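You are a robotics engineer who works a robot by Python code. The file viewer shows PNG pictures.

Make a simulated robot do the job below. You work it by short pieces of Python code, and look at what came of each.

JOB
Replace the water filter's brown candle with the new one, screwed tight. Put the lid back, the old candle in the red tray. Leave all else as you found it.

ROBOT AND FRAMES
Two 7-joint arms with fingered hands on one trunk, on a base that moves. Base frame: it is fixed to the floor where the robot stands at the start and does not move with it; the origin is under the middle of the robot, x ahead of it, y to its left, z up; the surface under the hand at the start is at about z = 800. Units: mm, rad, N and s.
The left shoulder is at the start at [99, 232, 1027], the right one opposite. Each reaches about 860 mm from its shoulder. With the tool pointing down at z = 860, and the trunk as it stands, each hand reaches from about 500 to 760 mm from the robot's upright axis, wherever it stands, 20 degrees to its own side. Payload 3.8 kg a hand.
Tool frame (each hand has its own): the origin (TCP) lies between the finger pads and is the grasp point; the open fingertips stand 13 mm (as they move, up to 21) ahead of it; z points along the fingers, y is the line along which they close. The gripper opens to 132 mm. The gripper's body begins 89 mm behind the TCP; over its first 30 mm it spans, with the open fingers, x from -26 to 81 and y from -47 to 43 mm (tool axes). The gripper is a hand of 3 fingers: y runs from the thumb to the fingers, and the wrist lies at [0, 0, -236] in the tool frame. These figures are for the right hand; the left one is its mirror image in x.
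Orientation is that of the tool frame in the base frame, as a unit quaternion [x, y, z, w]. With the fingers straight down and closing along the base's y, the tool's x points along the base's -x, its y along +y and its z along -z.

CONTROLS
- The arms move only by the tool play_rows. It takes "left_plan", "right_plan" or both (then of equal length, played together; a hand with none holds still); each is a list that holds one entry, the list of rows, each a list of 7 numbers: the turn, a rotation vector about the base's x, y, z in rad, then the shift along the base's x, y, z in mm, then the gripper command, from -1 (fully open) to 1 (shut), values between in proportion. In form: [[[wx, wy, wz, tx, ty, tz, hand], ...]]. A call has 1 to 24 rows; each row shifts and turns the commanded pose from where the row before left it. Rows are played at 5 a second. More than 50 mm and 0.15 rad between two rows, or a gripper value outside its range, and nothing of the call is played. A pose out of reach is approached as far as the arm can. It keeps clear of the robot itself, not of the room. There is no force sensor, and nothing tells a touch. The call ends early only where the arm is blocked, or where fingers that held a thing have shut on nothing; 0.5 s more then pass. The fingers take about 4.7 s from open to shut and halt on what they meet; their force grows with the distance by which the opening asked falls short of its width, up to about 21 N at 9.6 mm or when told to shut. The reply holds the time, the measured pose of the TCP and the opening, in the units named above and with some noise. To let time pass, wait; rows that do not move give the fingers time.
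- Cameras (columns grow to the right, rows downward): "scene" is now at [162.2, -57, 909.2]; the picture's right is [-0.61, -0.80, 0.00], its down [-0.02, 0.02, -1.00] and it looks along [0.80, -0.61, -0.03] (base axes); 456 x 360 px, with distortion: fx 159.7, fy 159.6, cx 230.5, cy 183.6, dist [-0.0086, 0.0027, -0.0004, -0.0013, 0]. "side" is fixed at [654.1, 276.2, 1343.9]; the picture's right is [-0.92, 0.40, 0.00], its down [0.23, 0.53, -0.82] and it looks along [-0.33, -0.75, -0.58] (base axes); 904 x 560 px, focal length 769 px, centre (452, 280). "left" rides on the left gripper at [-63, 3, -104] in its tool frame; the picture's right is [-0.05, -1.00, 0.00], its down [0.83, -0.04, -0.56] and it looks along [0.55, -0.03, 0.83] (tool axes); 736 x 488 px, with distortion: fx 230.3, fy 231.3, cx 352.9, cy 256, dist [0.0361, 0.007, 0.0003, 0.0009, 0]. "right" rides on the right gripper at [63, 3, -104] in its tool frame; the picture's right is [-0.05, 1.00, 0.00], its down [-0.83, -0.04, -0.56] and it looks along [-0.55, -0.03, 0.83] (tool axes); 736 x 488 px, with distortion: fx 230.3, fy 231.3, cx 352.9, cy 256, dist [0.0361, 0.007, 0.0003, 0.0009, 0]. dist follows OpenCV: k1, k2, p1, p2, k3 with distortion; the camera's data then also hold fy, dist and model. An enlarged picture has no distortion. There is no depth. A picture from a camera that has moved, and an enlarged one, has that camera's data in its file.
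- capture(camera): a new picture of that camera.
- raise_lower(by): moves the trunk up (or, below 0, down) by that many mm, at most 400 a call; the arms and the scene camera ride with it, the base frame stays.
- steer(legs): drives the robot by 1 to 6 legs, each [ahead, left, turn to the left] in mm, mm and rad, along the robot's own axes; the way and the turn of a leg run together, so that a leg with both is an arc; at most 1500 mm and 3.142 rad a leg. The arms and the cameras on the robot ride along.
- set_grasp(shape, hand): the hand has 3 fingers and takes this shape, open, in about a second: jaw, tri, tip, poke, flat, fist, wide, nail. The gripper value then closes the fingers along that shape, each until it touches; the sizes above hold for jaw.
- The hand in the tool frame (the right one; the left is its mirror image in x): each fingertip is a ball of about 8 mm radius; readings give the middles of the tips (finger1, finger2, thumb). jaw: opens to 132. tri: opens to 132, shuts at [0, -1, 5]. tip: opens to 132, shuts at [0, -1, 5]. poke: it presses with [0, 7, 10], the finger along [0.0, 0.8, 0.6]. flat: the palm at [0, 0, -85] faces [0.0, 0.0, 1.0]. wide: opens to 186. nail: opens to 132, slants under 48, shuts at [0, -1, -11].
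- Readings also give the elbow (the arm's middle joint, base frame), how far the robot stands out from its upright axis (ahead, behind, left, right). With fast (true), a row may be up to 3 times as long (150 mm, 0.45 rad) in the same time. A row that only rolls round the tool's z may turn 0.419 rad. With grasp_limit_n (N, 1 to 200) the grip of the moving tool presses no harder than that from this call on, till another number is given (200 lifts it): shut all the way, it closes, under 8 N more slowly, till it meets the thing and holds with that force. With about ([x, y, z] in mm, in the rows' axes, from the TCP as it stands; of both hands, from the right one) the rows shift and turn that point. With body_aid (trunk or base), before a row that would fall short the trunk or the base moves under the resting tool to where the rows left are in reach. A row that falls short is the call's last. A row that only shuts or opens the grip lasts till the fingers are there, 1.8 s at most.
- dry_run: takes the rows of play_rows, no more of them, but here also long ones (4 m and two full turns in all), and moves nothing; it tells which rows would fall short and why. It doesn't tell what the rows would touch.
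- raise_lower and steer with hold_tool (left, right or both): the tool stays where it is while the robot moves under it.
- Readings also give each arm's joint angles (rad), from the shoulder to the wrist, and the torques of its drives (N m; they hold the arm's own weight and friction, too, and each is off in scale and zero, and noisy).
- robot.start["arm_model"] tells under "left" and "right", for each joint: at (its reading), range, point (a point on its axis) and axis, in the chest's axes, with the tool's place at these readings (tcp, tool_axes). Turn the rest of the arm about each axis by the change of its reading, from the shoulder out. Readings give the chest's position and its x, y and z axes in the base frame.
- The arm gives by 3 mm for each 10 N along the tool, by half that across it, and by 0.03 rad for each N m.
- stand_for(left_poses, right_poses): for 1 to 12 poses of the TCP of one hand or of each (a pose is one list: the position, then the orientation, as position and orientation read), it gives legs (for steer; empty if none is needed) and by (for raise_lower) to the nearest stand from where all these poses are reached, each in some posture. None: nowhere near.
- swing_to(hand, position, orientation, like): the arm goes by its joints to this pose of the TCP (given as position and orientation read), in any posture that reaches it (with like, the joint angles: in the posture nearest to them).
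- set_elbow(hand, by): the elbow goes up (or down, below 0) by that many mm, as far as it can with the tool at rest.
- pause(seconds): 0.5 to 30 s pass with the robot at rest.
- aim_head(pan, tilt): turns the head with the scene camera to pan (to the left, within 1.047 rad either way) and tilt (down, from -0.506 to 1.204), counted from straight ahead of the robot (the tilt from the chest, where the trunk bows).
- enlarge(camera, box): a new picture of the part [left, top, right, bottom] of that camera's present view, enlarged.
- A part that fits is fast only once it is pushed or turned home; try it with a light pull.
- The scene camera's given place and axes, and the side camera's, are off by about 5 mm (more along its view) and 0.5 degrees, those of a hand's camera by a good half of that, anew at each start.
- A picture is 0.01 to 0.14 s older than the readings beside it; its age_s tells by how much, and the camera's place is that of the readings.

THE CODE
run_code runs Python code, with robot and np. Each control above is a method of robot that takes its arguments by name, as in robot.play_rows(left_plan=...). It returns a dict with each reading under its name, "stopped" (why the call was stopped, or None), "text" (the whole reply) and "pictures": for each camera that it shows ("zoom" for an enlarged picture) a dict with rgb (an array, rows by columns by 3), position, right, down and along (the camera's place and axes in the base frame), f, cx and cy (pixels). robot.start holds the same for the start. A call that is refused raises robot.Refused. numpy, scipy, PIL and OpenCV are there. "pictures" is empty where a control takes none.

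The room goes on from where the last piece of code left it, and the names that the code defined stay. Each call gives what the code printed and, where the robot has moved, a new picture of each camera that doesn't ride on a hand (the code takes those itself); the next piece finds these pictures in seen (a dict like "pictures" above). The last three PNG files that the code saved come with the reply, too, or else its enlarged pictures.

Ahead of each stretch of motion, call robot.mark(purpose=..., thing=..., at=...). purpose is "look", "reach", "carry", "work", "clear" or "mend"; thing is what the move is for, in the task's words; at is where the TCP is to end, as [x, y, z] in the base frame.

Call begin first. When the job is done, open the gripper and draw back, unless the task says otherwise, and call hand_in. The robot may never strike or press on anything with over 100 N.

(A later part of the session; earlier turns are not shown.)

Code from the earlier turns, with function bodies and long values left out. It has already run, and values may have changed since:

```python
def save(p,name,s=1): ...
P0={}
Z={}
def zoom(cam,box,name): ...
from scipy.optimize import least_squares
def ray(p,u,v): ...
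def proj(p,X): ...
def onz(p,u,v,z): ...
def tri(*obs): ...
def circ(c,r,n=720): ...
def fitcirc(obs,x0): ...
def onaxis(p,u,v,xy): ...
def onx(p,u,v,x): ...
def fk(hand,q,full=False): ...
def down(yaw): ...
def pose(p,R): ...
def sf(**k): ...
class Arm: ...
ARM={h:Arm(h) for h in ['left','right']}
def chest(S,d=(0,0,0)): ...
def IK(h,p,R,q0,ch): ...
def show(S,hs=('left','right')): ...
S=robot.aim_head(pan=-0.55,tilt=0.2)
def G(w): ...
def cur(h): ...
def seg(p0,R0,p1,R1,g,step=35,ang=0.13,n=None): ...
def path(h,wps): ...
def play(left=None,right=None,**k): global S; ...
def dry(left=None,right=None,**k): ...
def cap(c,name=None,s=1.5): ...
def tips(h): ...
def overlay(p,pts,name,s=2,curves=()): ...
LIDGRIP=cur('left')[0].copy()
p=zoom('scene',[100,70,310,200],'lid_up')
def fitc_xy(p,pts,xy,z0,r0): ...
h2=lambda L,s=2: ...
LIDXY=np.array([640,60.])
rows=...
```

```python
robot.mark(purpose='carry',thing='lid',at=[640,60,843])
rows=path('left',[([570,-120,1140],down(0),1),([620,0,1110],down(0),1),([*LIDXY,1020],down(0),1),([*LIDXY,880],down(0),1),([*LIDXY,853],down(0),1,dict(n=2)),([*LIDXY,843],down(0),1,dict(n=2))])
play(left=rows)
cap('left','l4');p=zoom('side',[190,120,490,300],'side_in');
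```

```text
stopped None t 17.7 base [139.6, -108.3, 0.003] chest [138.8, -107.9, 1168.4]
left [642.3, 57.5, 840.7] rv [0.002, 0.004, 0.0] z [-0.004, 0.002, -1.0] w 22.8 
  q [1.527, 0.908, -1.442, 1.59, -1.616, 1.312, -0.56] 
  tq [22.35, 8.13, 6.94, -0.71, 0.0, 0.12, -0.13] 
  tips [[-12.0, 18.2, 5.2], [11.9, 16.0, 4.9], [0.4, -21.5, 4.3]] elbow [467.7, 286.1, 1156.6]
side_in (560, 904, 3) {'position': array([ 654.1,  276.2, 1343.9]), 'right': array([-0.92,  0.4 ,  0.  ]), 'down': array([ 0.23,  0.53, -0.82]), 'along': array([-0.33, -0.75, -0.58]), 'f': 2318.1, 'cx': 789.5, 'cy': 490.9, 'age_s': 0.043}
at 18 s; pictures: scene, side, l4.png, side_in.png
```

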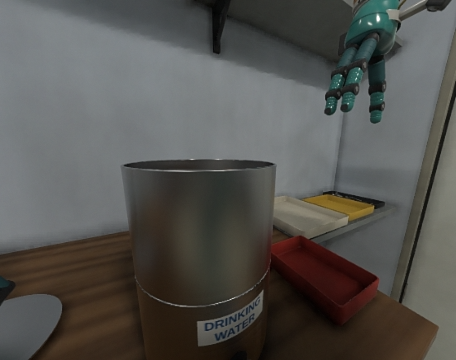

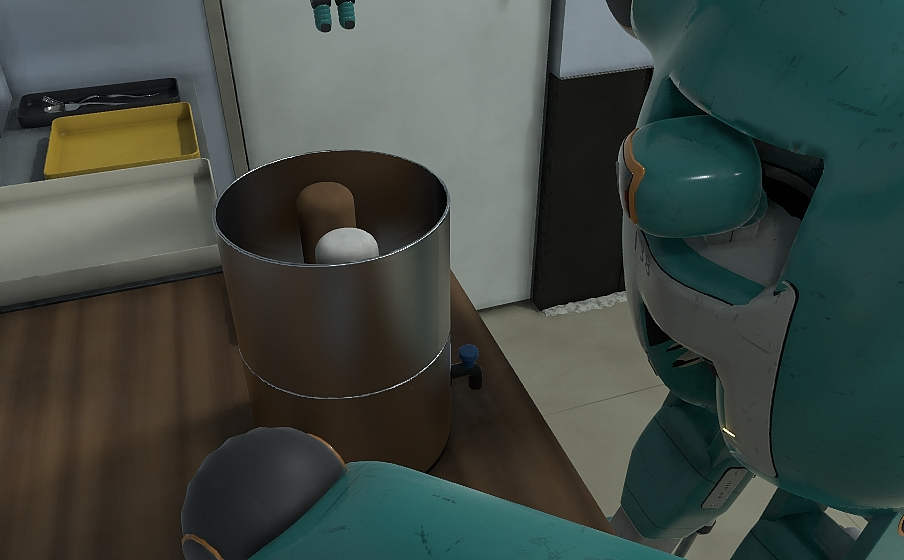

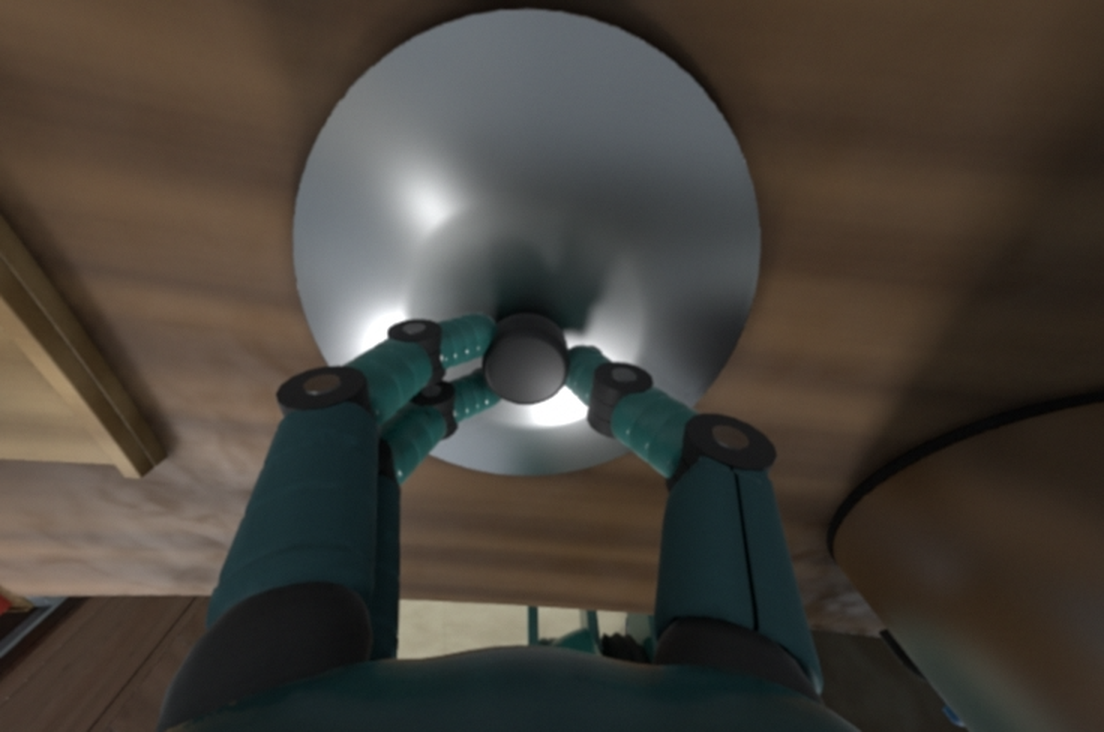

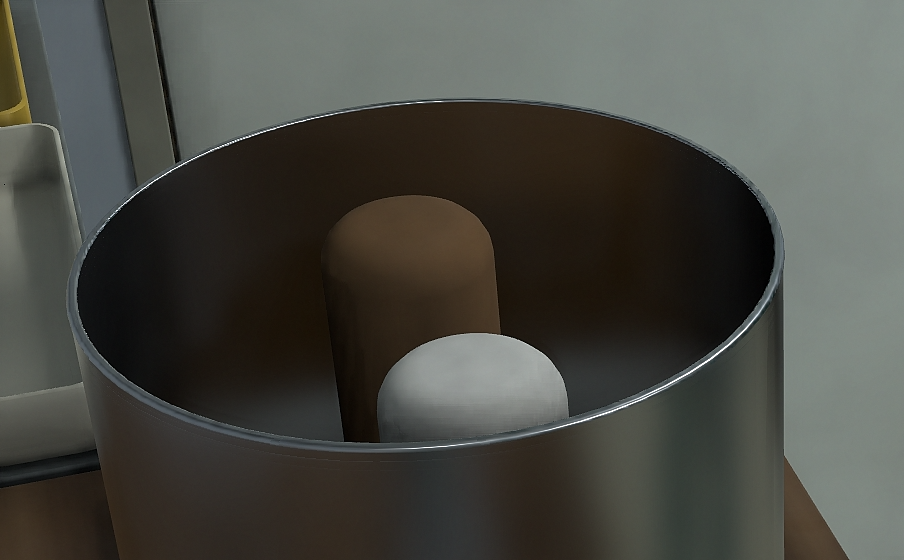

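```python
LIDSET=cur('left')[0].copy()
p=Z['side_in']
print('rim',fitcirc([(p,[(67,297),(110,380),(200,425),(400,452),(600,416),(740,335),(784,255),(740,170),(600,111),(470,98),(300,119),(150,178)]),(Z['lid_up'],h2([(90,497),(200,515),(400,521),(600,515),(767,491),(600,471),(450,467),(250,473)]))],[528,-238,1055,91]))
for z in [1030,1035,1040,1045]:
    a=onz(p,407,232,z);b=onz(p,472,378,z);print(z,a,b,(a+b)/2,np.linalg.norm(a-b))
print('dia',172/2318*np.dot(onz(p,407,250,1035)-p['position'],p['along']))
# finger joints in tool frame from left camera
camL=dict(position=np.array([-63,3,-104.]),right=np.array([-0.0528,-0.9986,0]),down=np.array([0.8303,-0.0445,-0.5556]),along=np.array([0.5549,-0.0285,0.8314]),f=230.3,fy=231.3,cx=352.9,cy=256,dist=P0['left']['dist'])
for n,f,t in [('w132',[(280,330),(241,399)],[(761,382),(776,453)]),('w76',[(348,329),(257,395)],[(690,379),(790,457)]),('w24',[(413,328),(321,384)],[(624,373),(732,437)])]:
    print(n,'finger',[onx(camL,u/1.5,v/1.5,x) for (u,v),x in zip(f,(-21.5,-22.5))],'thumb',[onx(camL,u/1.5,v/1.5,x) for (u,v),x in zip(t,(-10,-11))])
# from the scene camera, w=24
for n,uv,x in [('f dip',(311,221),529.3-21.5),('f pip',(229,6),529.3-22.5),('t dip',(597,231),529.3-10),('t pip',(674,102),529.3-11),('f dip edge',(268,221),529.3-21.5),('t dip edge',(630,231),529.3-10)]:
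    print(n,onx(Z['a'],uv[0]/2,uv[1]/2,x)-LIDGRIP)
```

```text
rim (array([ 529.63, -235.36, 1054.81,   90.87]), array([0.91, 0.76, 0.78, 1.16, 0.63, 0.47, 0.92, 1.57, 1.81, 1.69, 1.85,
       1.29, 0.08, 2.14, 1.54, 1.21, 5.05, 0.8 , 1.57, 1.61]))
1030 [ 522.68 -290.38 1030.  ] [ 528.79 -209.87 1030.  ] [ 525.73 -250.12 1030.  ] 80.73971991498051
1035 [ 524.77 -281.35 1035.  ] [ 530.78 -202.13 1035.  ] [ 527.78 -241.74 1035.  ] 79.45364600744654
1040 [ 526.86 -272.33 1040.  ] [ 532.78 -194.39 1040.  ] [ 529.82 -233.36 1040.  ] 78.16757209991262
1045 [ 528.96 -263.3  1045.  ] [ 534.77 -186.64 1045.  ] [ 531.87 -224.97 1045.  ] 76.88149819237864
dia 46.71668470784881
w132 finger [array([-21.5 ,  64.15, -22.3 ]), array([-22.5 ,  53.11, -52.28])] thumb [array([-10.  , -67.51, -18.16]), array([-11.  , -53.19, -48.64])]
w76 finger [array([-21.5 ,  48.69, -19.65]), array([-22.5 ,  51.28, -50.91])] thumb [array([-10.  , -46.87, -18.23]), array([-11.  , -55.51, -49.65])]
w24 finger [array([-21.5 ,  32.64, -16.99]), array([-22.5 ,  42.14, -46.56])] thumb [array([-10.  , -27.89, -16.5 ]), array([-11.  , -46.02, -44.11])]
f dip [-21.5   32.92  11.94]
f pip [-22.5   44.22  43.27]
t dip [-10.   -31.44  17.22]
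t pip [-11.   -50.56  45.48]
f dip edge [-21.5   40.15  11.3 ]
t dip edge [-10.   -39.89  17.92]
at 18 s; pictures: none, as the robot has not moved
```

```python
B=np.array([525.5,-278.])
ch=chest(S)
rows=path('right',[([*B,1120],down(1.3),G(60)),([*B,1027],down(1.3),G(60))])
dry(right=rows)
q0=np.array(S['right_joint angles'])
for seed in [[2.0,0.9,-1.3,1.9,-1.2,1.6,1],[1.5,0.9,-0.8,1.9,-1.2,1.6,1],[2.5,0.9,-1.8,1.9,-1.2,1.6,1]]:
    q,e,pts=IK('right',[*B,1120],down(1.2),seed,ch);print(q,e,pts[3])
    q2,e,pts=IK('right',[*B,1027],down(1.2),q,ch);print('  ',q2,e,pts[3])
    q2,e,pts=IK('right',[*B,1175],down(2),q,ch);print('  ',q2,e,pts[3])
    q2,e,pts=IK('right',[495,-470,900],down(2),q2,ch);print('  ',q2,e,pts[3])
    print([ (ch[0]@ARM['right'].fk(q0+(q-q0)*t)[0]+ch[1]).round().tolist() for t in np.linspace(0,1,6)])
```

```text
every row is in reach
right fingertips at the last pose, as now bent (base frame): [[450.0, -270.0, 1023.0], [457.0, -247.0, 1023.0], [597.0, -298.0, 1024.0]]
[ 2.06  1.25 -1.33  1.99 -1.1   1.65  1.58] 0.07975512020002584 [ 396.71 -545.49 1319.93]
   [ 1.91  1.24 -1.42  2.11 -1.27  1.47  1.63] 0.0005556773463719653 [ 408.66 -552.49 1284.31]
   [ 2.07  1.22 -1.19  1.88 -1.05  1.81  0.78] 0.0009500693385416156 [ 401.18 -536.4  1326.18]
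   [ 1.4   1.71 -1.43  2.18 -1.54  1.21  0.36] 0.0015729614659592147 [ 278.28 -647.84 1240.64]
[[466.0, -504.0, 1140.0], [476.0, -502.0, 1121.0], [499.0, -460.0, 1102.0], [521.0, -391.0, 1097.0], [528.0, -321.0, 1105.0], [525.0, -278.0, 1120.0]]
[ 1.75  1.15 -0.91  1.98 -1.21  1.88  1.69] 0.008658005502972544 [ 428.   -542.14 1255.49]
   [ 1.57  1.15 -0.98  2.1  -1.38  1.73  1.7 ] 0.00044420165330955345 [ 426.4  -555.22 1210.74]
   [ 1.86  1.13 -0.88  1.87 -1.13  1.98  0.87] 0.0029628467732618286 [ 428.65 -529.76 1282.07]
   [ 1.01  1.67 -0.97  2.17 -1.56  1.31  0.37] 0.004334666949733235 [ 272.01 -654.68 1211.47]
[[466.0, -504.0, 1140.0], [470.0, -511.0, 1122.0], [489.0, -479.0, 1102.0], [513.0, -417.0, 1094.0], [526.0, -343.0, 1102.0], [526.0, -278.0, 1120.0]]
[ 2.44  1.25 -1.83  1.99 -0.97  1.43  1.45] 0.02244250260940414 [ 363.76 -528.18 1382.51]
   [ 2.3   1.21 -1.92  2.11 -1.14  1.21  1.53] 0.0006930974571362268 [ 388.54 -527.25 1355.8 ]
   [ 2.42  1.25 -1.66  1.88 -0.92  1.61  0.65] 0.0009252428332975852 [ 363.81 -528.03 1382.62]
   [ 1.9   1.69 -2.    2.18 -1.52  1.09  0.36] 0.0014521592163550768 [ 287.12 -636.69 1272.24]
[[466.0, -504.0, 1140.0], [482.0, -492.0, 1116.0], [509.0, -434.0, 1097.0], [526.0, -353.0, 1095.0], [526.0, -290.0, 1102.0], [526.0, -278.0, 1120.0]]
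at 18 s; pictures: scene, side
```

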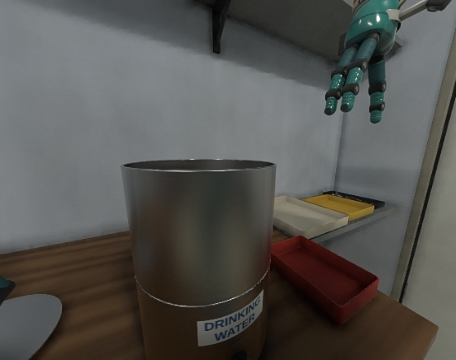

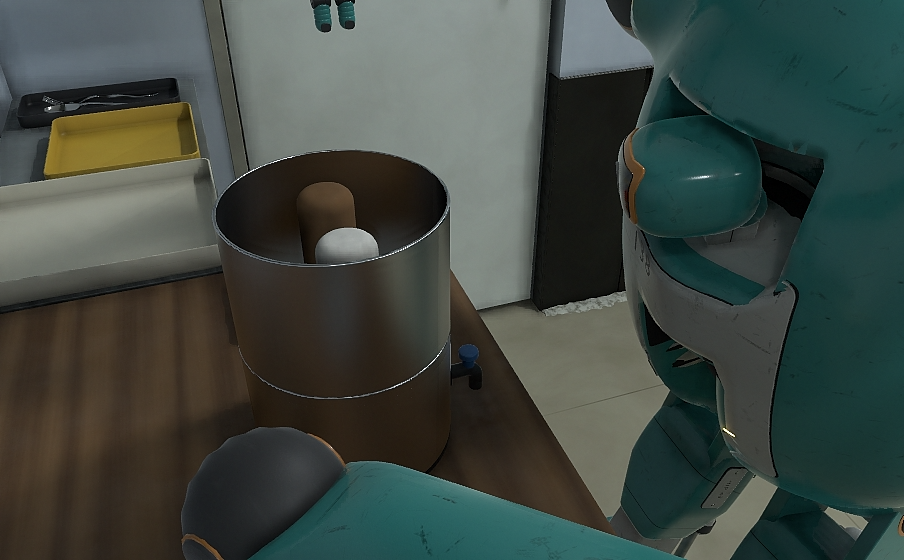

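```python
robot.mark(purpose='clear',thing='lid',at=[642,58,890])
play(left=[[0,0,0,0,0,0,G(62)]]+[[0,0,0,0,0,25,G(62)]]*2,right=[[0,0,0,0,0,0,G(58)]]*3)
robot.mark(purpose='reach',thing='brown candle',at=[*map(float,B),1125])
S=robot.swing_to(hand='right',position=[*map(float,B),1125],orientation=list(map(float,down(0.9).as_quat())),like=[2.06,1.25,-1.33,1.99,-1.1,1.65,1.88])
show(S)
cap('right','r1',2);
```

```text
stopped None t 20.2 base [139.6, -108.3, 0.003] chest [138.9, -108.0, 1168.3]
left [637.1, 58.5, 891.6] rv [0.002, 0.004, 0.0] z [-0.004, 0.002, -1.0] w 61.2 
  q [1.592, 0.962, -1.4, 1.649, -1.555, 1.391, -0.546] 
  tq [22.07, 8.17, 7.65, -1.04, -0.18, 0.12, -0.13] 
  tips [[-11.5, 38.8, 5.7], [11.7, 38.7, 4.9], [-0.3, -39.9, 3.7]] elbow [459.2, 292.8, 1182.0]
right [466.3, -503.2, 1137.9] rv [0.0, 0.002, 0.002] z [-0.002, -0.0, -1.0] w 57.3 
  q [-0.154, 1.967, 0.796, 1.916, -1.059, 1.792, 2.159] 
  tq [3.85, 9.0, 6.8, -1.9, -0.02, 0.12, 0.04] 
  tips [[12.4, 37.1, 4.7], [-11.5, 36.2, 4.6], [-0.2, -38.3, 4.3]] elbow [211.4, -642.2, 1295.4]
stopped None t 25.1 base [139.6, -108.3, 0.003] chest [138.6, -108.0, 1168.7]
left [638.5, 59.2, 892.5] rv [0.002, 0.004, 0.0] z [-0.004, 0.002, -1.0] w 61.2 
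  q [1.592, 0.96, -1.401, 1.644, -1.553, 1.391, -0.55] 
  tq [21.09, 7.62, 7.17, -1.1, -0.25, 0.06, -0.18] 
  tips [[-11.5, 38.8, 5.7], [11.7, 38.7, 4.9], [-0.3, -39.9, 3.7]] elbow [463.1, 290.0, 1181.8]
right [525.5, -277.9, 1124.9] rv [0.002, 0.002, 0.9] z [-0.003, 0.001, -1.0] w 57.4 
  q [2.03, 1.241, -1.278, 1.977, -1.1, 1.686, 1.89] 
  tq [8.94, 3.01, 7.06, -1.65, 0.02, 0.08, 0.04] 
  tips [[12.4, 37.1, 4.7], [-11.5, 36.2, 4.6], [-0.2, -38.3, 4.3]] elbow [402.8, -546.6, 1315.9]
at 25 s; pictures: scene, side, r1.png
```

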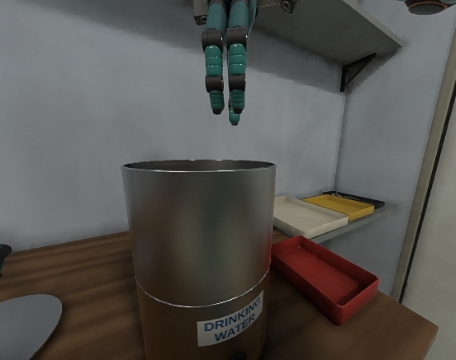

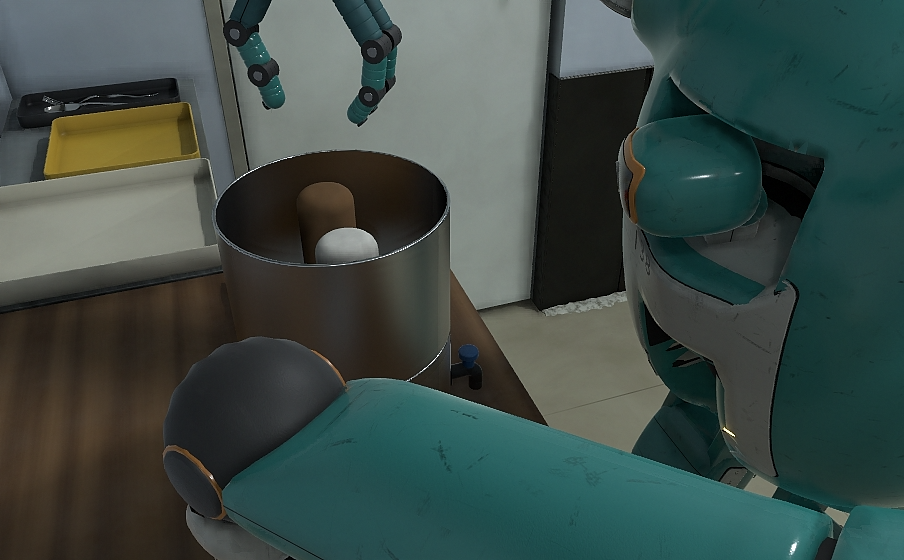

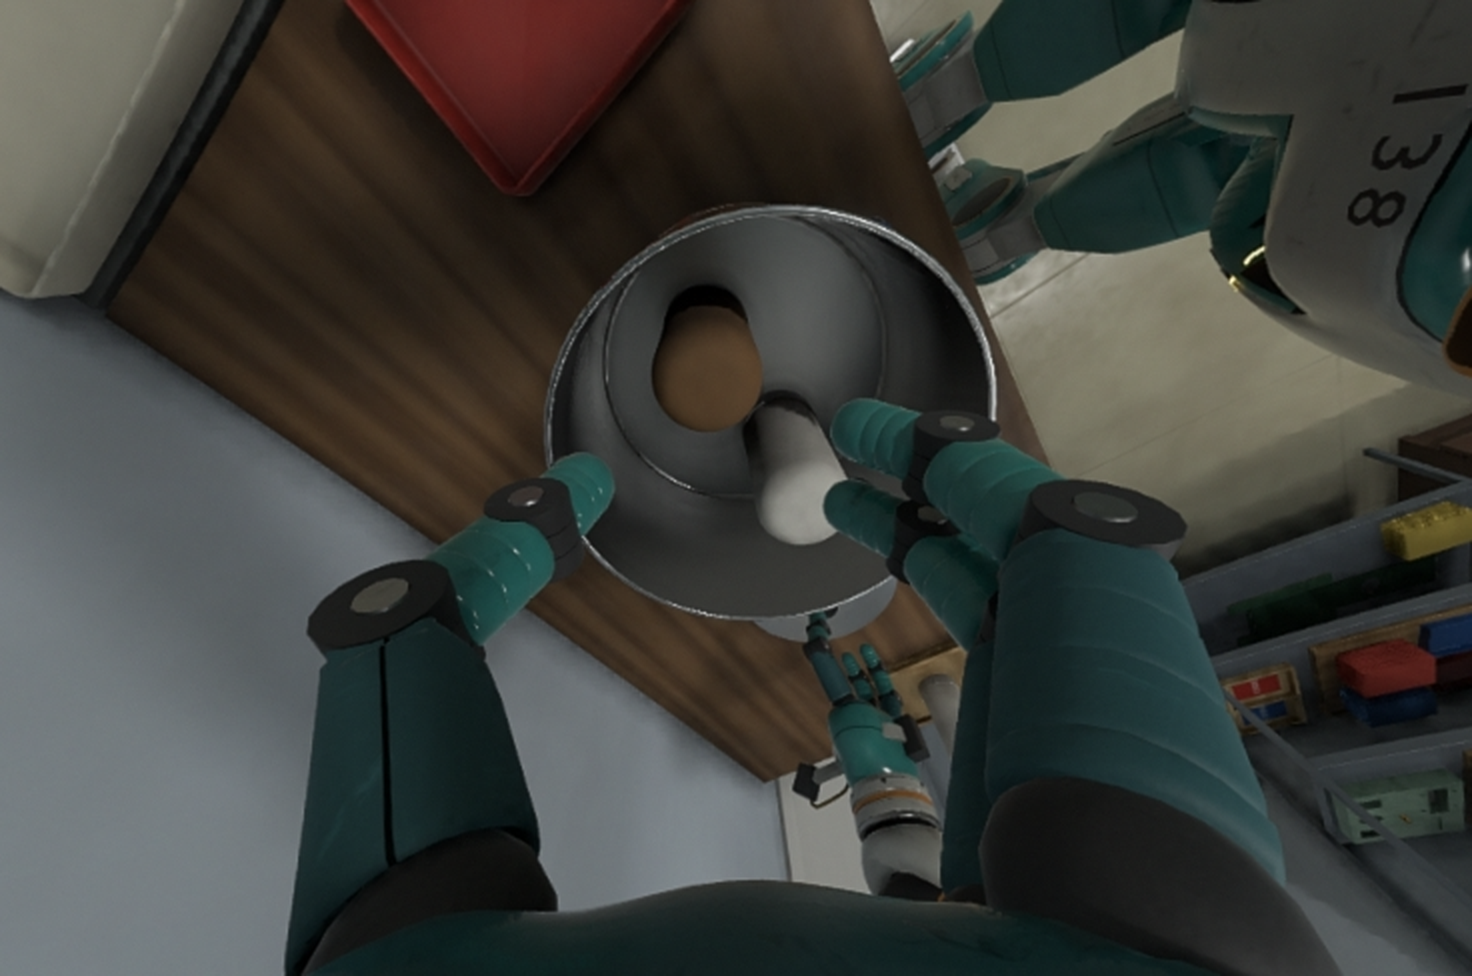

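```python
p=zoom('right',[255,90,515,320],'r1z')
overlay(p,[[*B,1038]],'r1z',2,[circ([528,-238.5,1055],90.5),circ([528,-238.5,930],88),circ([*B,1026],23.4),circ([*B,930],25),circ([530.5,-199,1026],23.4)])
```

```text
r1z (486, 736, 3) {'position': array([ 485. , -324.6, 1229.5]), 'right': array([-0.75,  0.66,  0.  ]), 'down': array([0.55, 0.62, 0.55]), 'along': array([ 0.37,  0.42, -0.83]), 'f': 496.7, 'cx': 301.8, 'cy': 349.4, 'age_s': 0.032}
at 25 s; pictures: r1z.png
```

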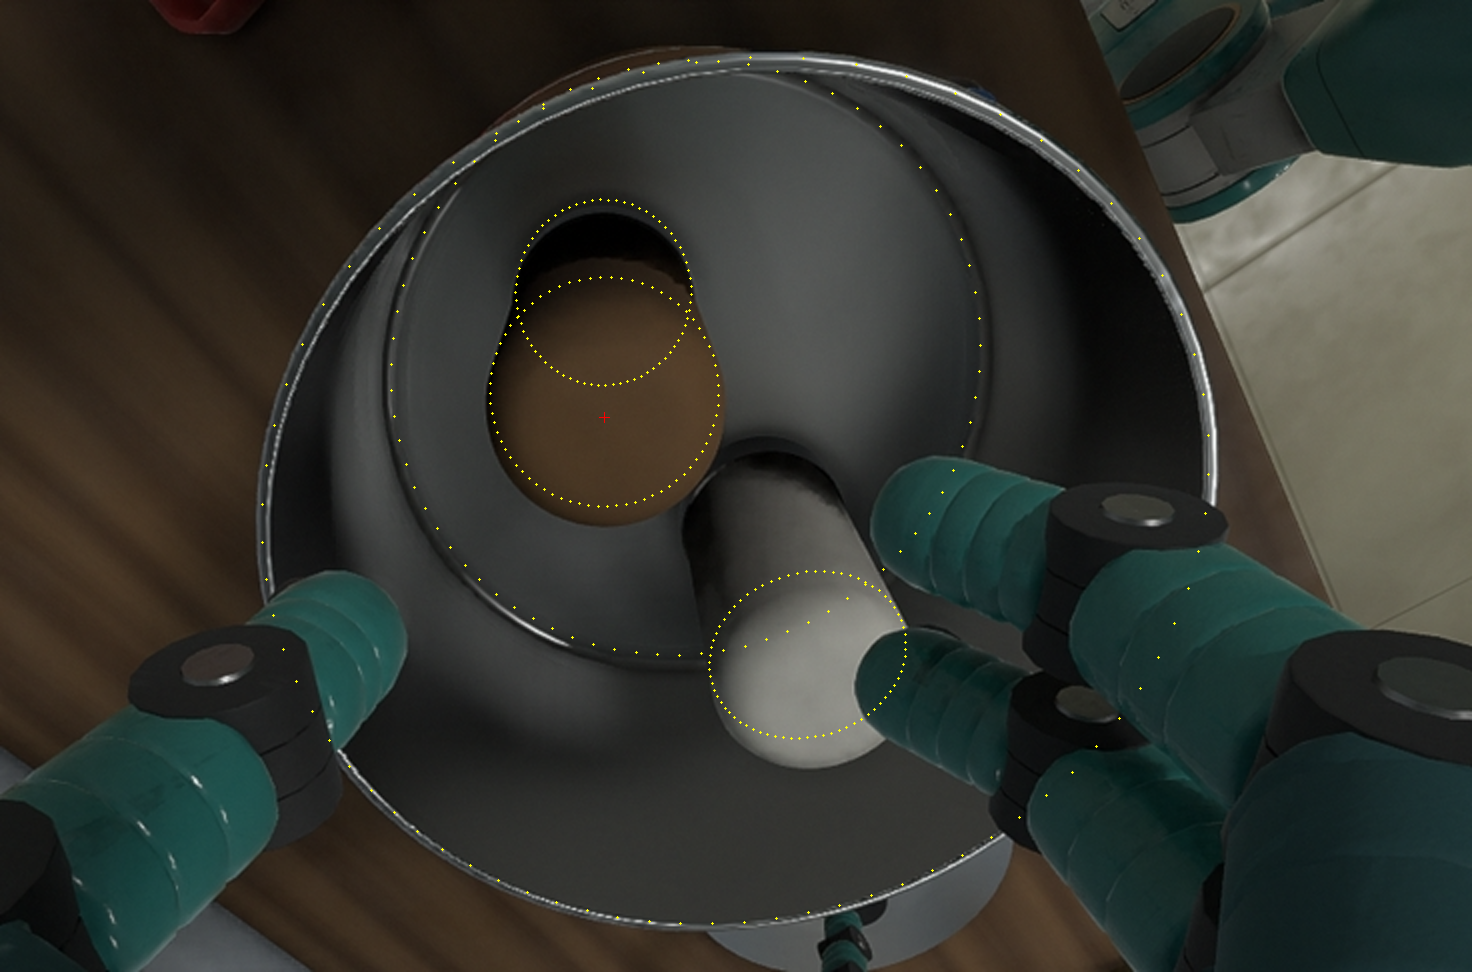

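```python
def sil(p,pts,xy,z0,z1,R,f,off=(0,0,0),ax=None):
    out=[]
    for uv in pts:
        o,r=ray(p,*uv);o=o+off
        t0=(np.r_[xy,(z0+z1)/2]-o)@r
        X=o+np.outer(t0+np.linspace(-90,90,1801),r)
        rho=np.hypot(X[:,0]-xy[0],X[:,1]-xy[1])
        a=rho-(R-f);b=X[:,2]-(z1-f)
        d=np.hypot(np.maximum(a,0),np.maximum(b,0))+np.minimum(np.maximum(a,b),0)-f
        d=np.maximum(d,z0-X[:,2])
        out.append(d.min())
    return out
def cres(p,pts,c,R,off=(0,0,0)):
    out=[]
    for uv in pts:
        o,r=ray(p,*uv);o=o+off;X=o+r*(c[2]-o[2])/r[2];out.append(np.hypot(X[0]-c[0],X[1]-c[1])-R)
    return out
# new candle
n1=h2([(403,205),(404,350),(405,480),(587,200),(588,350),(588,475),(412,171),(430,157),(470,153),(530,153),(562,158),(579,174)])
n2=h2([(363,135),(364,270),(365,400),(542,110),(543,250),(544,370),(372,102),(400,79),(440,66),(480,63),(515,68),(536,87)])
s=least_squares(lambda x:sil(Z['s_new'],n1,x[:2],800,x[2],x[3],x[4])+sil(Z['s_new2'],n2,x[:2],800,x[2],x[3],x[4]),[615,318,919,24,10]);print('new',s.x,np.abs(s.fun).max());RC,FC=s.x[3:]
rimS=[(67,297),(110,380),(200,425),(400,452),(600,416),(740,335),(784,255),(740,170),(600,111),(470,98),(300,119),(150,178)]
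rimR=h2([(256,520),(300,335),(420,180),(600,78),(780,52),(950,80),(1100,180),(1218,450),(950,874),(720,930),(500,884),(370,794)])
for p,r_ in ((Z['side_in'],rimS),(Z['r1z'],rimR)):
    s=least_squares(lambda x:cres(p,r_,[x[0],x[1],1054.5],x[2]),[528,-238,91]);print('rim',s.x,np.abs(s.fun).max())
bS=[(322,262),(330,340),(340,420),(335,223),(370,201),(412,195),(455,203),(485,226),(495,265),(500,325)]
wS=[(378,410),(388,370),(420,344),(475,333),(525,343),(558,372),(568,408)]
bR=h2([(486,405),(500,463),(540,507),(605,527),(665,510),(708,465),(724,405),(712,345),(500,340)])
wR=h2([(710,670),(730,730),(770,761),(810,769),(860,757),(697,590),(870,552),(898,606)])
```

```text
new [620.72 321.95 919.58  23.94  11.8 ] 0.6547869902168202
rim [ 530.57 -233.31   89.75] 0.7400041979670959
rim [ 528.05 -237.2    92.36] 1.1055882212749282
at 25 s; pictures: none, as the robot has not moved
```

```python
offs={}
for n,p,r_ in (('s',Z['side_in'],rimS),('r',Z['r1z'],rimR)):
    s=least_squares(lambda x:cres(p,r_,x,91.2),[528,-238,1055]);print('rim',s.x,np.abs(s.fun).max());offs[n]=s.x
offS=offs['r']-offs['s']
for n,a,b,x0 in (('brown',bS,bR,[525,-278]),('white',wS,wR,[530,-199])):
    s=least_squares(lambda x:sil(Z['side_in'],a,x[:2],930,x[2],24,11.8,offS)+sil(Z['r1z'],b,x[:2],930,x[2],24,11.8),[*x0,1040]);print(n,s.x,np.abs(s.fun).max())
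T=tips('right');print(T)
p=zoom('side',[190,20,490,220],'a');overlay(p,list(T)+list(T-offS),'a',1.5)
overlay(Z['r1'],list(T),'b',1.5)
```

```text
rim [ 528.57 -241.55 1049.82] 0.7533934488233598
rim [ 527.51 -238.29 1056.69] 1.0870818615413498
brown [ 524.66 -278.16 1045.55] 0.9966288880716583
white [ 530.14 -198.68 1045.72] 0.5792641972312786
[[ 488.72 -264.53 1120.31]
 [ 504.29 -246.38 1120.39]
 [ 555.6  -301.56 1120.5 ]]
a (560, 904, 3) {'position': array([ 654.1,  276.2, 1343.9]), 'right': array([-0.92,  0.4 ,  0.  ]), 'down': array([ 0.23,  0.53, -0.82]), 'along': array([-0.33, -0.75, -0.58]), 'f': 2154.0, 'cx': 765.6, 'cy': 728.0, 'age_s': 0.034}
at 25 s; pictures: a.png, b.png
```

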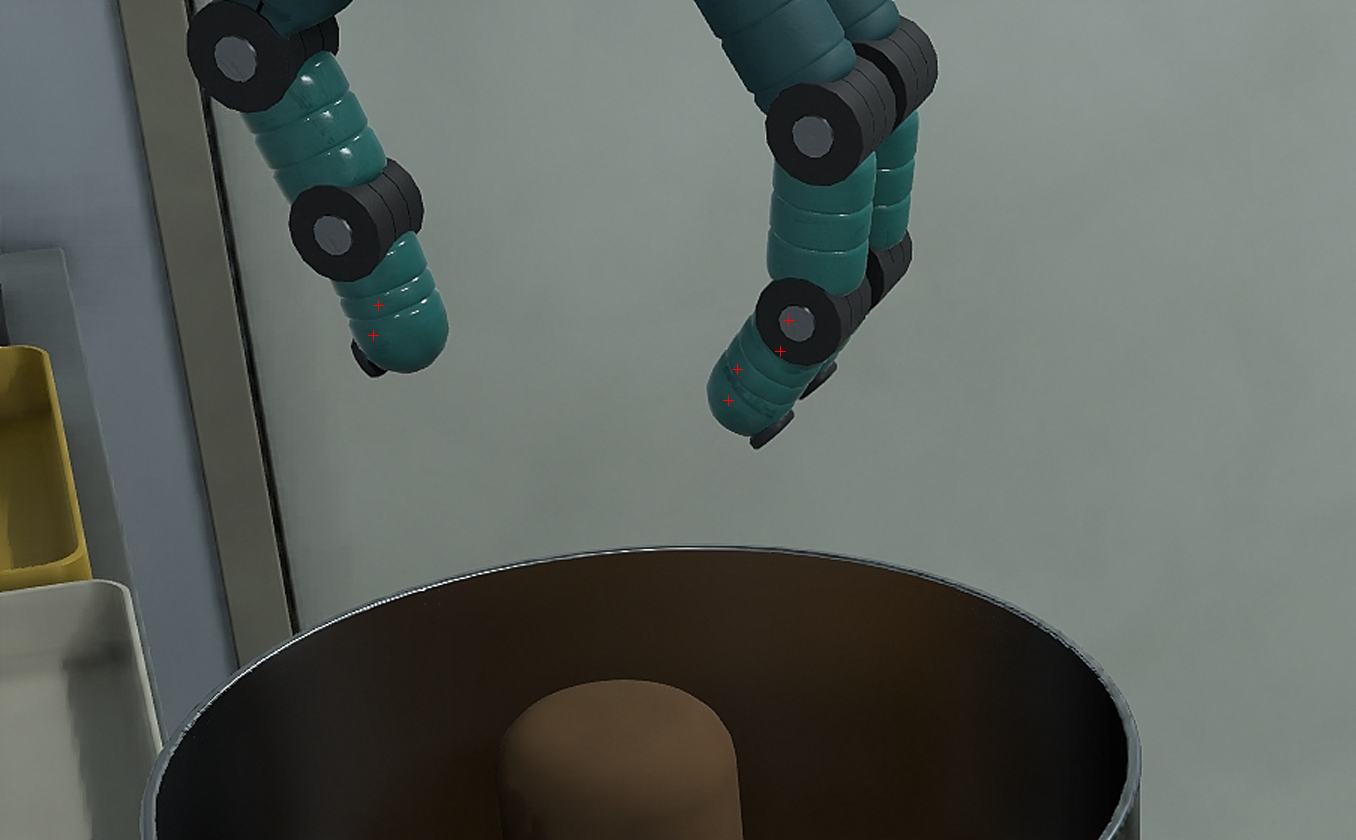

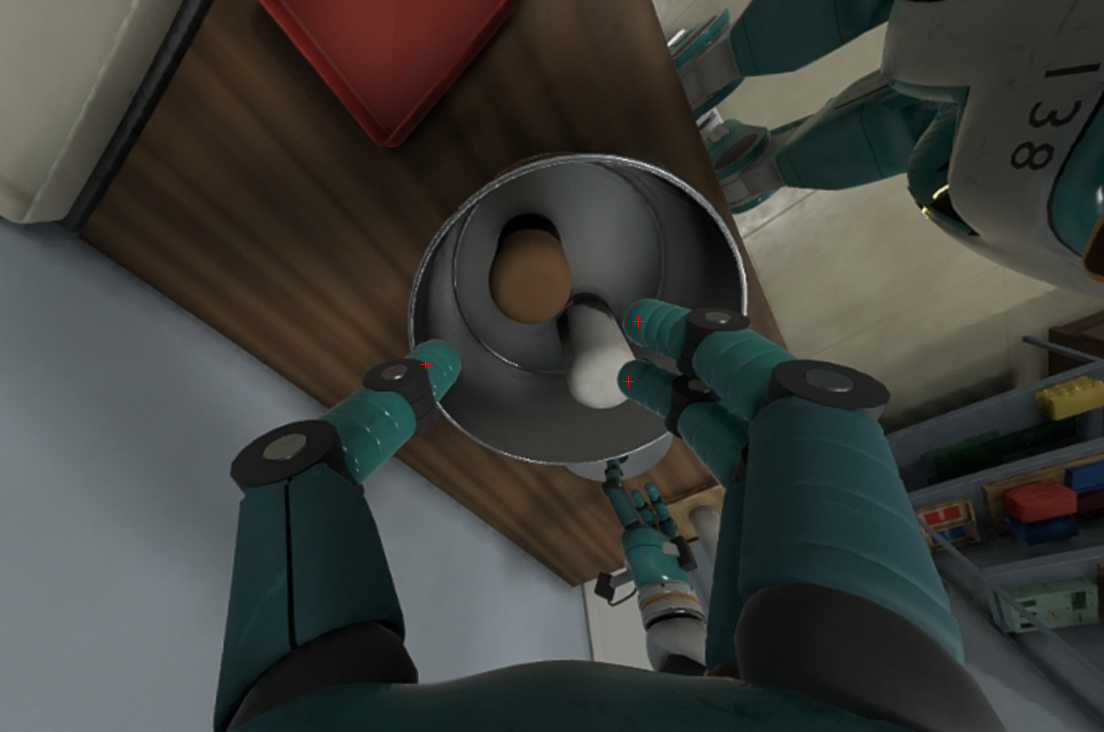

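```python
B=np.array([524.9,-278.3]);F=np.array([527.7,-238.4])
zoom('side',[270,165,390,240],'top0');zoom('scene',[100,140,310,360],'body0')
robot.mark(purpose='reach',thing='brown candle',at=[*map(float,B),1033])
play(right=path('right',[([*B,1075],down(0.76),G(57),dict(n=2)),([*B,1033],down(0.76),G(57),dict(n=3))]))
cap('right','r2',1.5);zoom('side',[190,100,490,280],'a');
```

```text
top0 (560, 904, 3) {'position': array([ 654.1,  276.2, 1343.9]), 'right': array([-0.92,  0.4 ,  0.  ]), 'down': array([ 0.23,  0.53, -0.82]), 'along': array([-0.33, -0.75, -0.58]), 'f': 5744.1, 'cx': 1362.9, 'cy': 858.7, 'age_s': 0.034}
body0 (360, 456, 3) {'position': array([ 329.8, -158.5, 1071.7]), 'right': array([-0.52, -0.85, -0.  ]), 'down': array([-0.17,  0.1 , -0.98]), 'along': array([ 0.84, -0.51, -0.2 ]), 'f': 258.7, 'cx': 268.6, 'cy': 70.8, 'age_s': 0.053}
stopped None t 26.5 base [139.6, -108.3, 0.003] chest [139.0, -108.0, 1168.5]
right [523.2, -278.2, 1032.5] rv [-0.006, 0.0, 0.761] z [0.002, -0.006, -1.0] w 57.4 
  q [1.904, 1.241, -1.391, 2.117, -1.271, 1.497, 2.082] 
  tq [9.22, 3.48, 7.29, -1.07, -0.04, 0.05, 0.06] 
  tips [[12.4, 37.1, 4.7], [-11.5, 36.2, 4.6], [-0.2, -38.3, 4.3]] elbow [407.8, -554.7, 1283.7]
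a (560, 904, 3) {'position': array([ 654.1,  276.2, 1343.9]), 'right': array([-0.92,  0.4 ,  0.  ]), 'down': array([ 0.23,  0.53, -0.82]), 'along': array([-0.33, -0.75, -0.58]), 'f': 2318.1, 'cx': 789.5, 'cy': 551.2, 'age_s': 0.043}
at 26 s; pictures: scene, side, body0.png, r2.png, a.png
```

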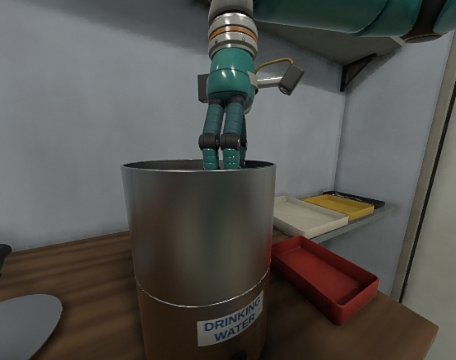

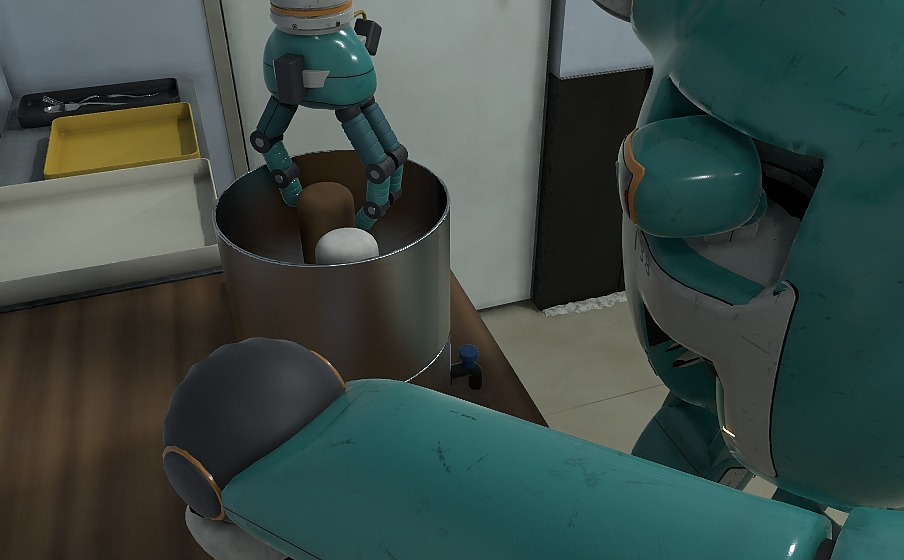

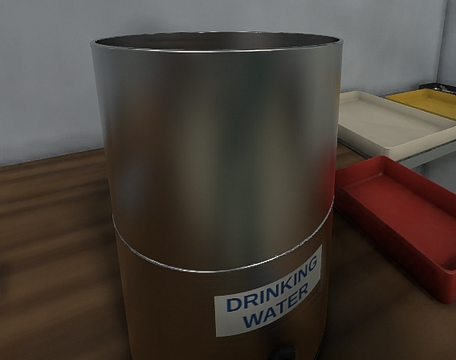

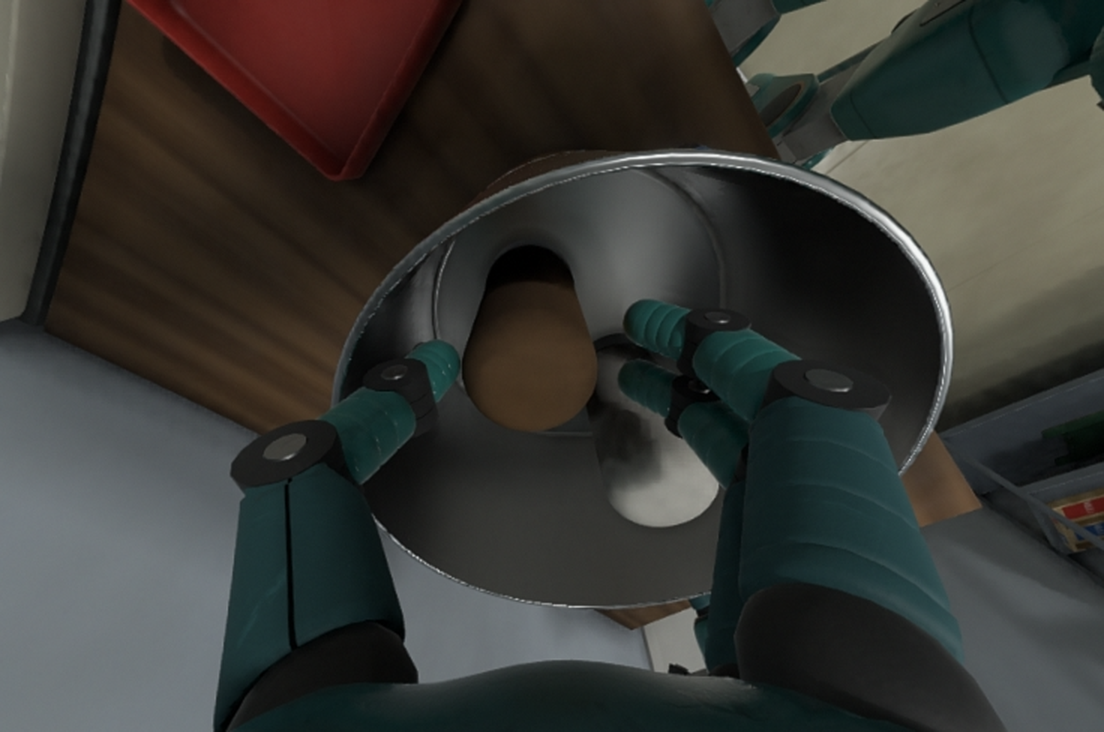

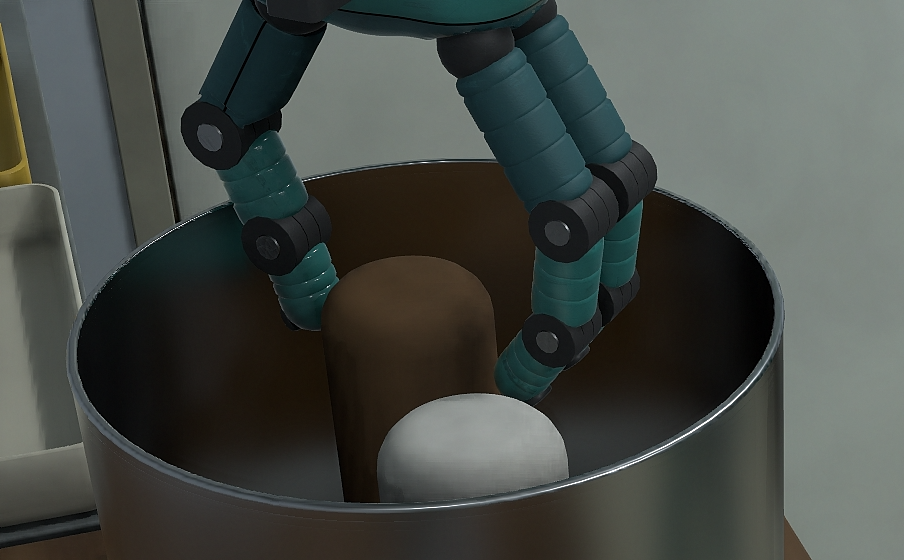

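```python
pts=h2([(463,370),(472,404),(495,424),(530,432),(565,424),(588,402),(597,368),(590,335),(470,335)],1.5)
s=least_squares(lambda x:sil(Z['r2'],pts,x[:2],930,1045,24,11.8),B);print(s.x,np.abs(s.fun).max())
p,R=cur('right');print('in tool',R.inv().apply(np.r_[s.x,1028]-p))
d=R.apply([0,-2.5,0])+R.apply([R.inv().apply(np.r_[s.x,1028]-p)[0]*0.7,0,0]);print(d)
robot.mark(purpose='work',thing='brown candle',at=[*map(float,B),1033])
play(right=[[0,0,0,float(d[0]),float(d[1]),0,G(54)],[0,0,0,0,0,0,1]])
cap('right','r3',1.5);
```

```text
[ 525.41 -278.14] 0.6488350730018784
in tool [-1.65 -1.45  4.5 ]
[ 2.56 -1.01  0.01]
stopped None t 28.2 base [139.6, -108.3, 0.003] chest [138.8, -108.1, 1168.5]
right [526.6, -278.9, 1031.8] rv [-0.006, 0.0, 0.761] z [0.002, -0.006, -1.0] w 41.3 
  q [1.901, 1.243, -1.393, 2.11, -1.274, 1.496, 2.073] 
  tq [9.14, 3.35, 7.63, -1.44, -0.03, -0.11, -0.01] 
  tips [[12.1, 25.4, 5.3], [-11.9, 27.4, 5.0], [-0.3, -31.1, 4.3]] elbow [408.9, -554.2, 1280.4]
at 28 s; pictures: scene, side, r3.png
```

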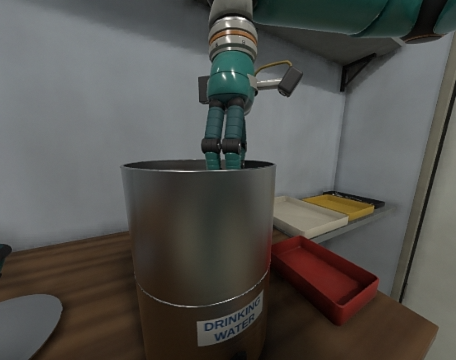

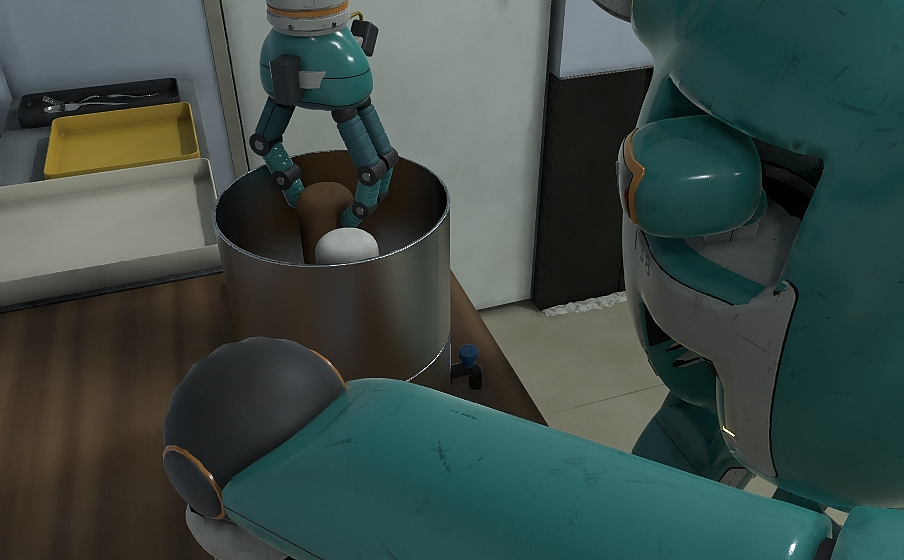

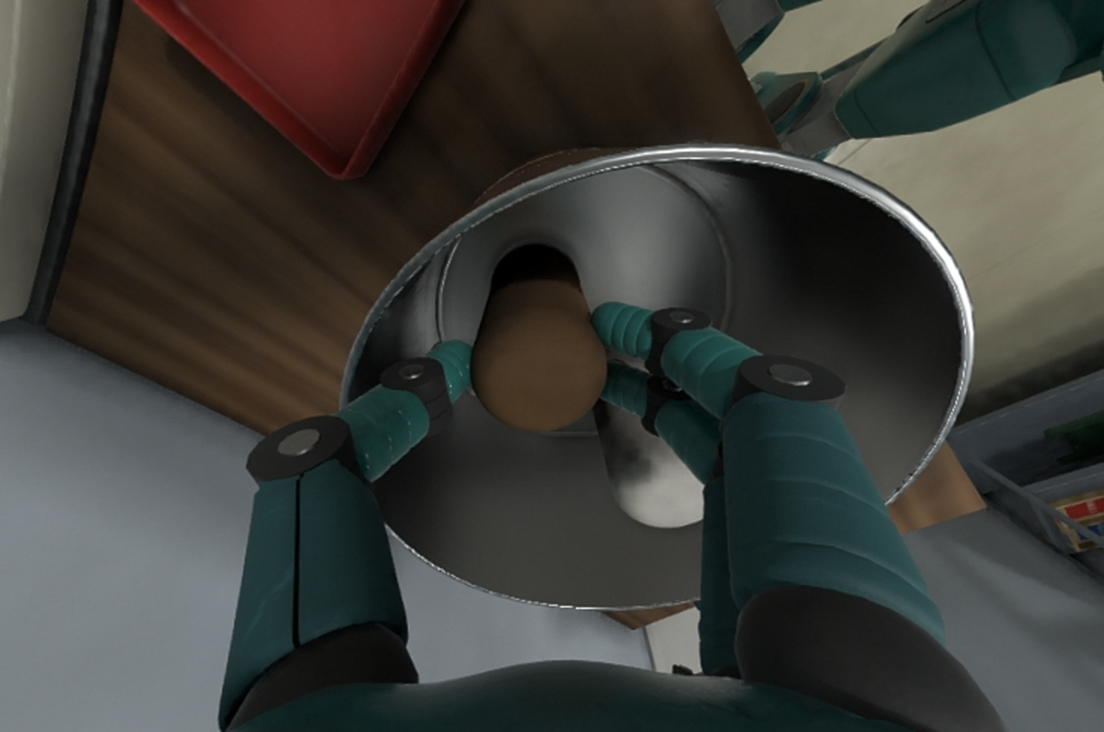

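```python
import io,contextlib
def qz(cam,box,name):
    with contextlib.redirect_stdout(io.StringIO()): return zoom(cam,box,name)
def montage(names,out,s=1):
    ims=[Z[n]['rgb'] for n in names];h=max(i.shape[0] for i in ims)
    im=np.concatenate([np.pad(i,((0,h-i.shape[0]),(0,0),(0,0))) for i in ims],1)
    save({'rgb':im},out+'.png',s)
AX={'right':np.array([-0.8,1.5,0])}
def ab(h): return list(map(float,cur(h)[1].apply(AX[h])))
qz('right',[280,150,440,300],'g0');qz('scene',[180,280,280,360],'lab0')
play(right=[[0,0,0.08,0,0,0,1]]*3,about=ab('right'))
qz('right',[280,150,440,300],'g1');qz('scene',[180,280,280,360],'lab1')
montage(['g0','g1'],'m1');montage(['lab0','lab1'],'m2');qz('side',[190,100,490,280],'a');
```

```text
stopped None t 29.8 base [139.6, -108.3, 0.003] chest [139.6, -109.0, 1168.1]
right [529.3, -279.5, 1032.1] rv [-0.004, 0.0, 0.99] z [0.002, -0.004, -1.0] w 40.9 
  q [1.88, 1.236, -1.365, 2.098, -1.278, 1.511, 1.841] 
  tq [11.15, 2.38, 9.28, -1.01, 0.32, -0.18, -0.2] 
  tips [[12.1, 25.4, 5.3], [-11.9, 27.4, 5.0], [-0.3, -31.1, 4.3]] elbow [409.0, -554.5, 1280.9]
at 30 s; pictures: scene, side, m1.png, m2.png, a.png
```

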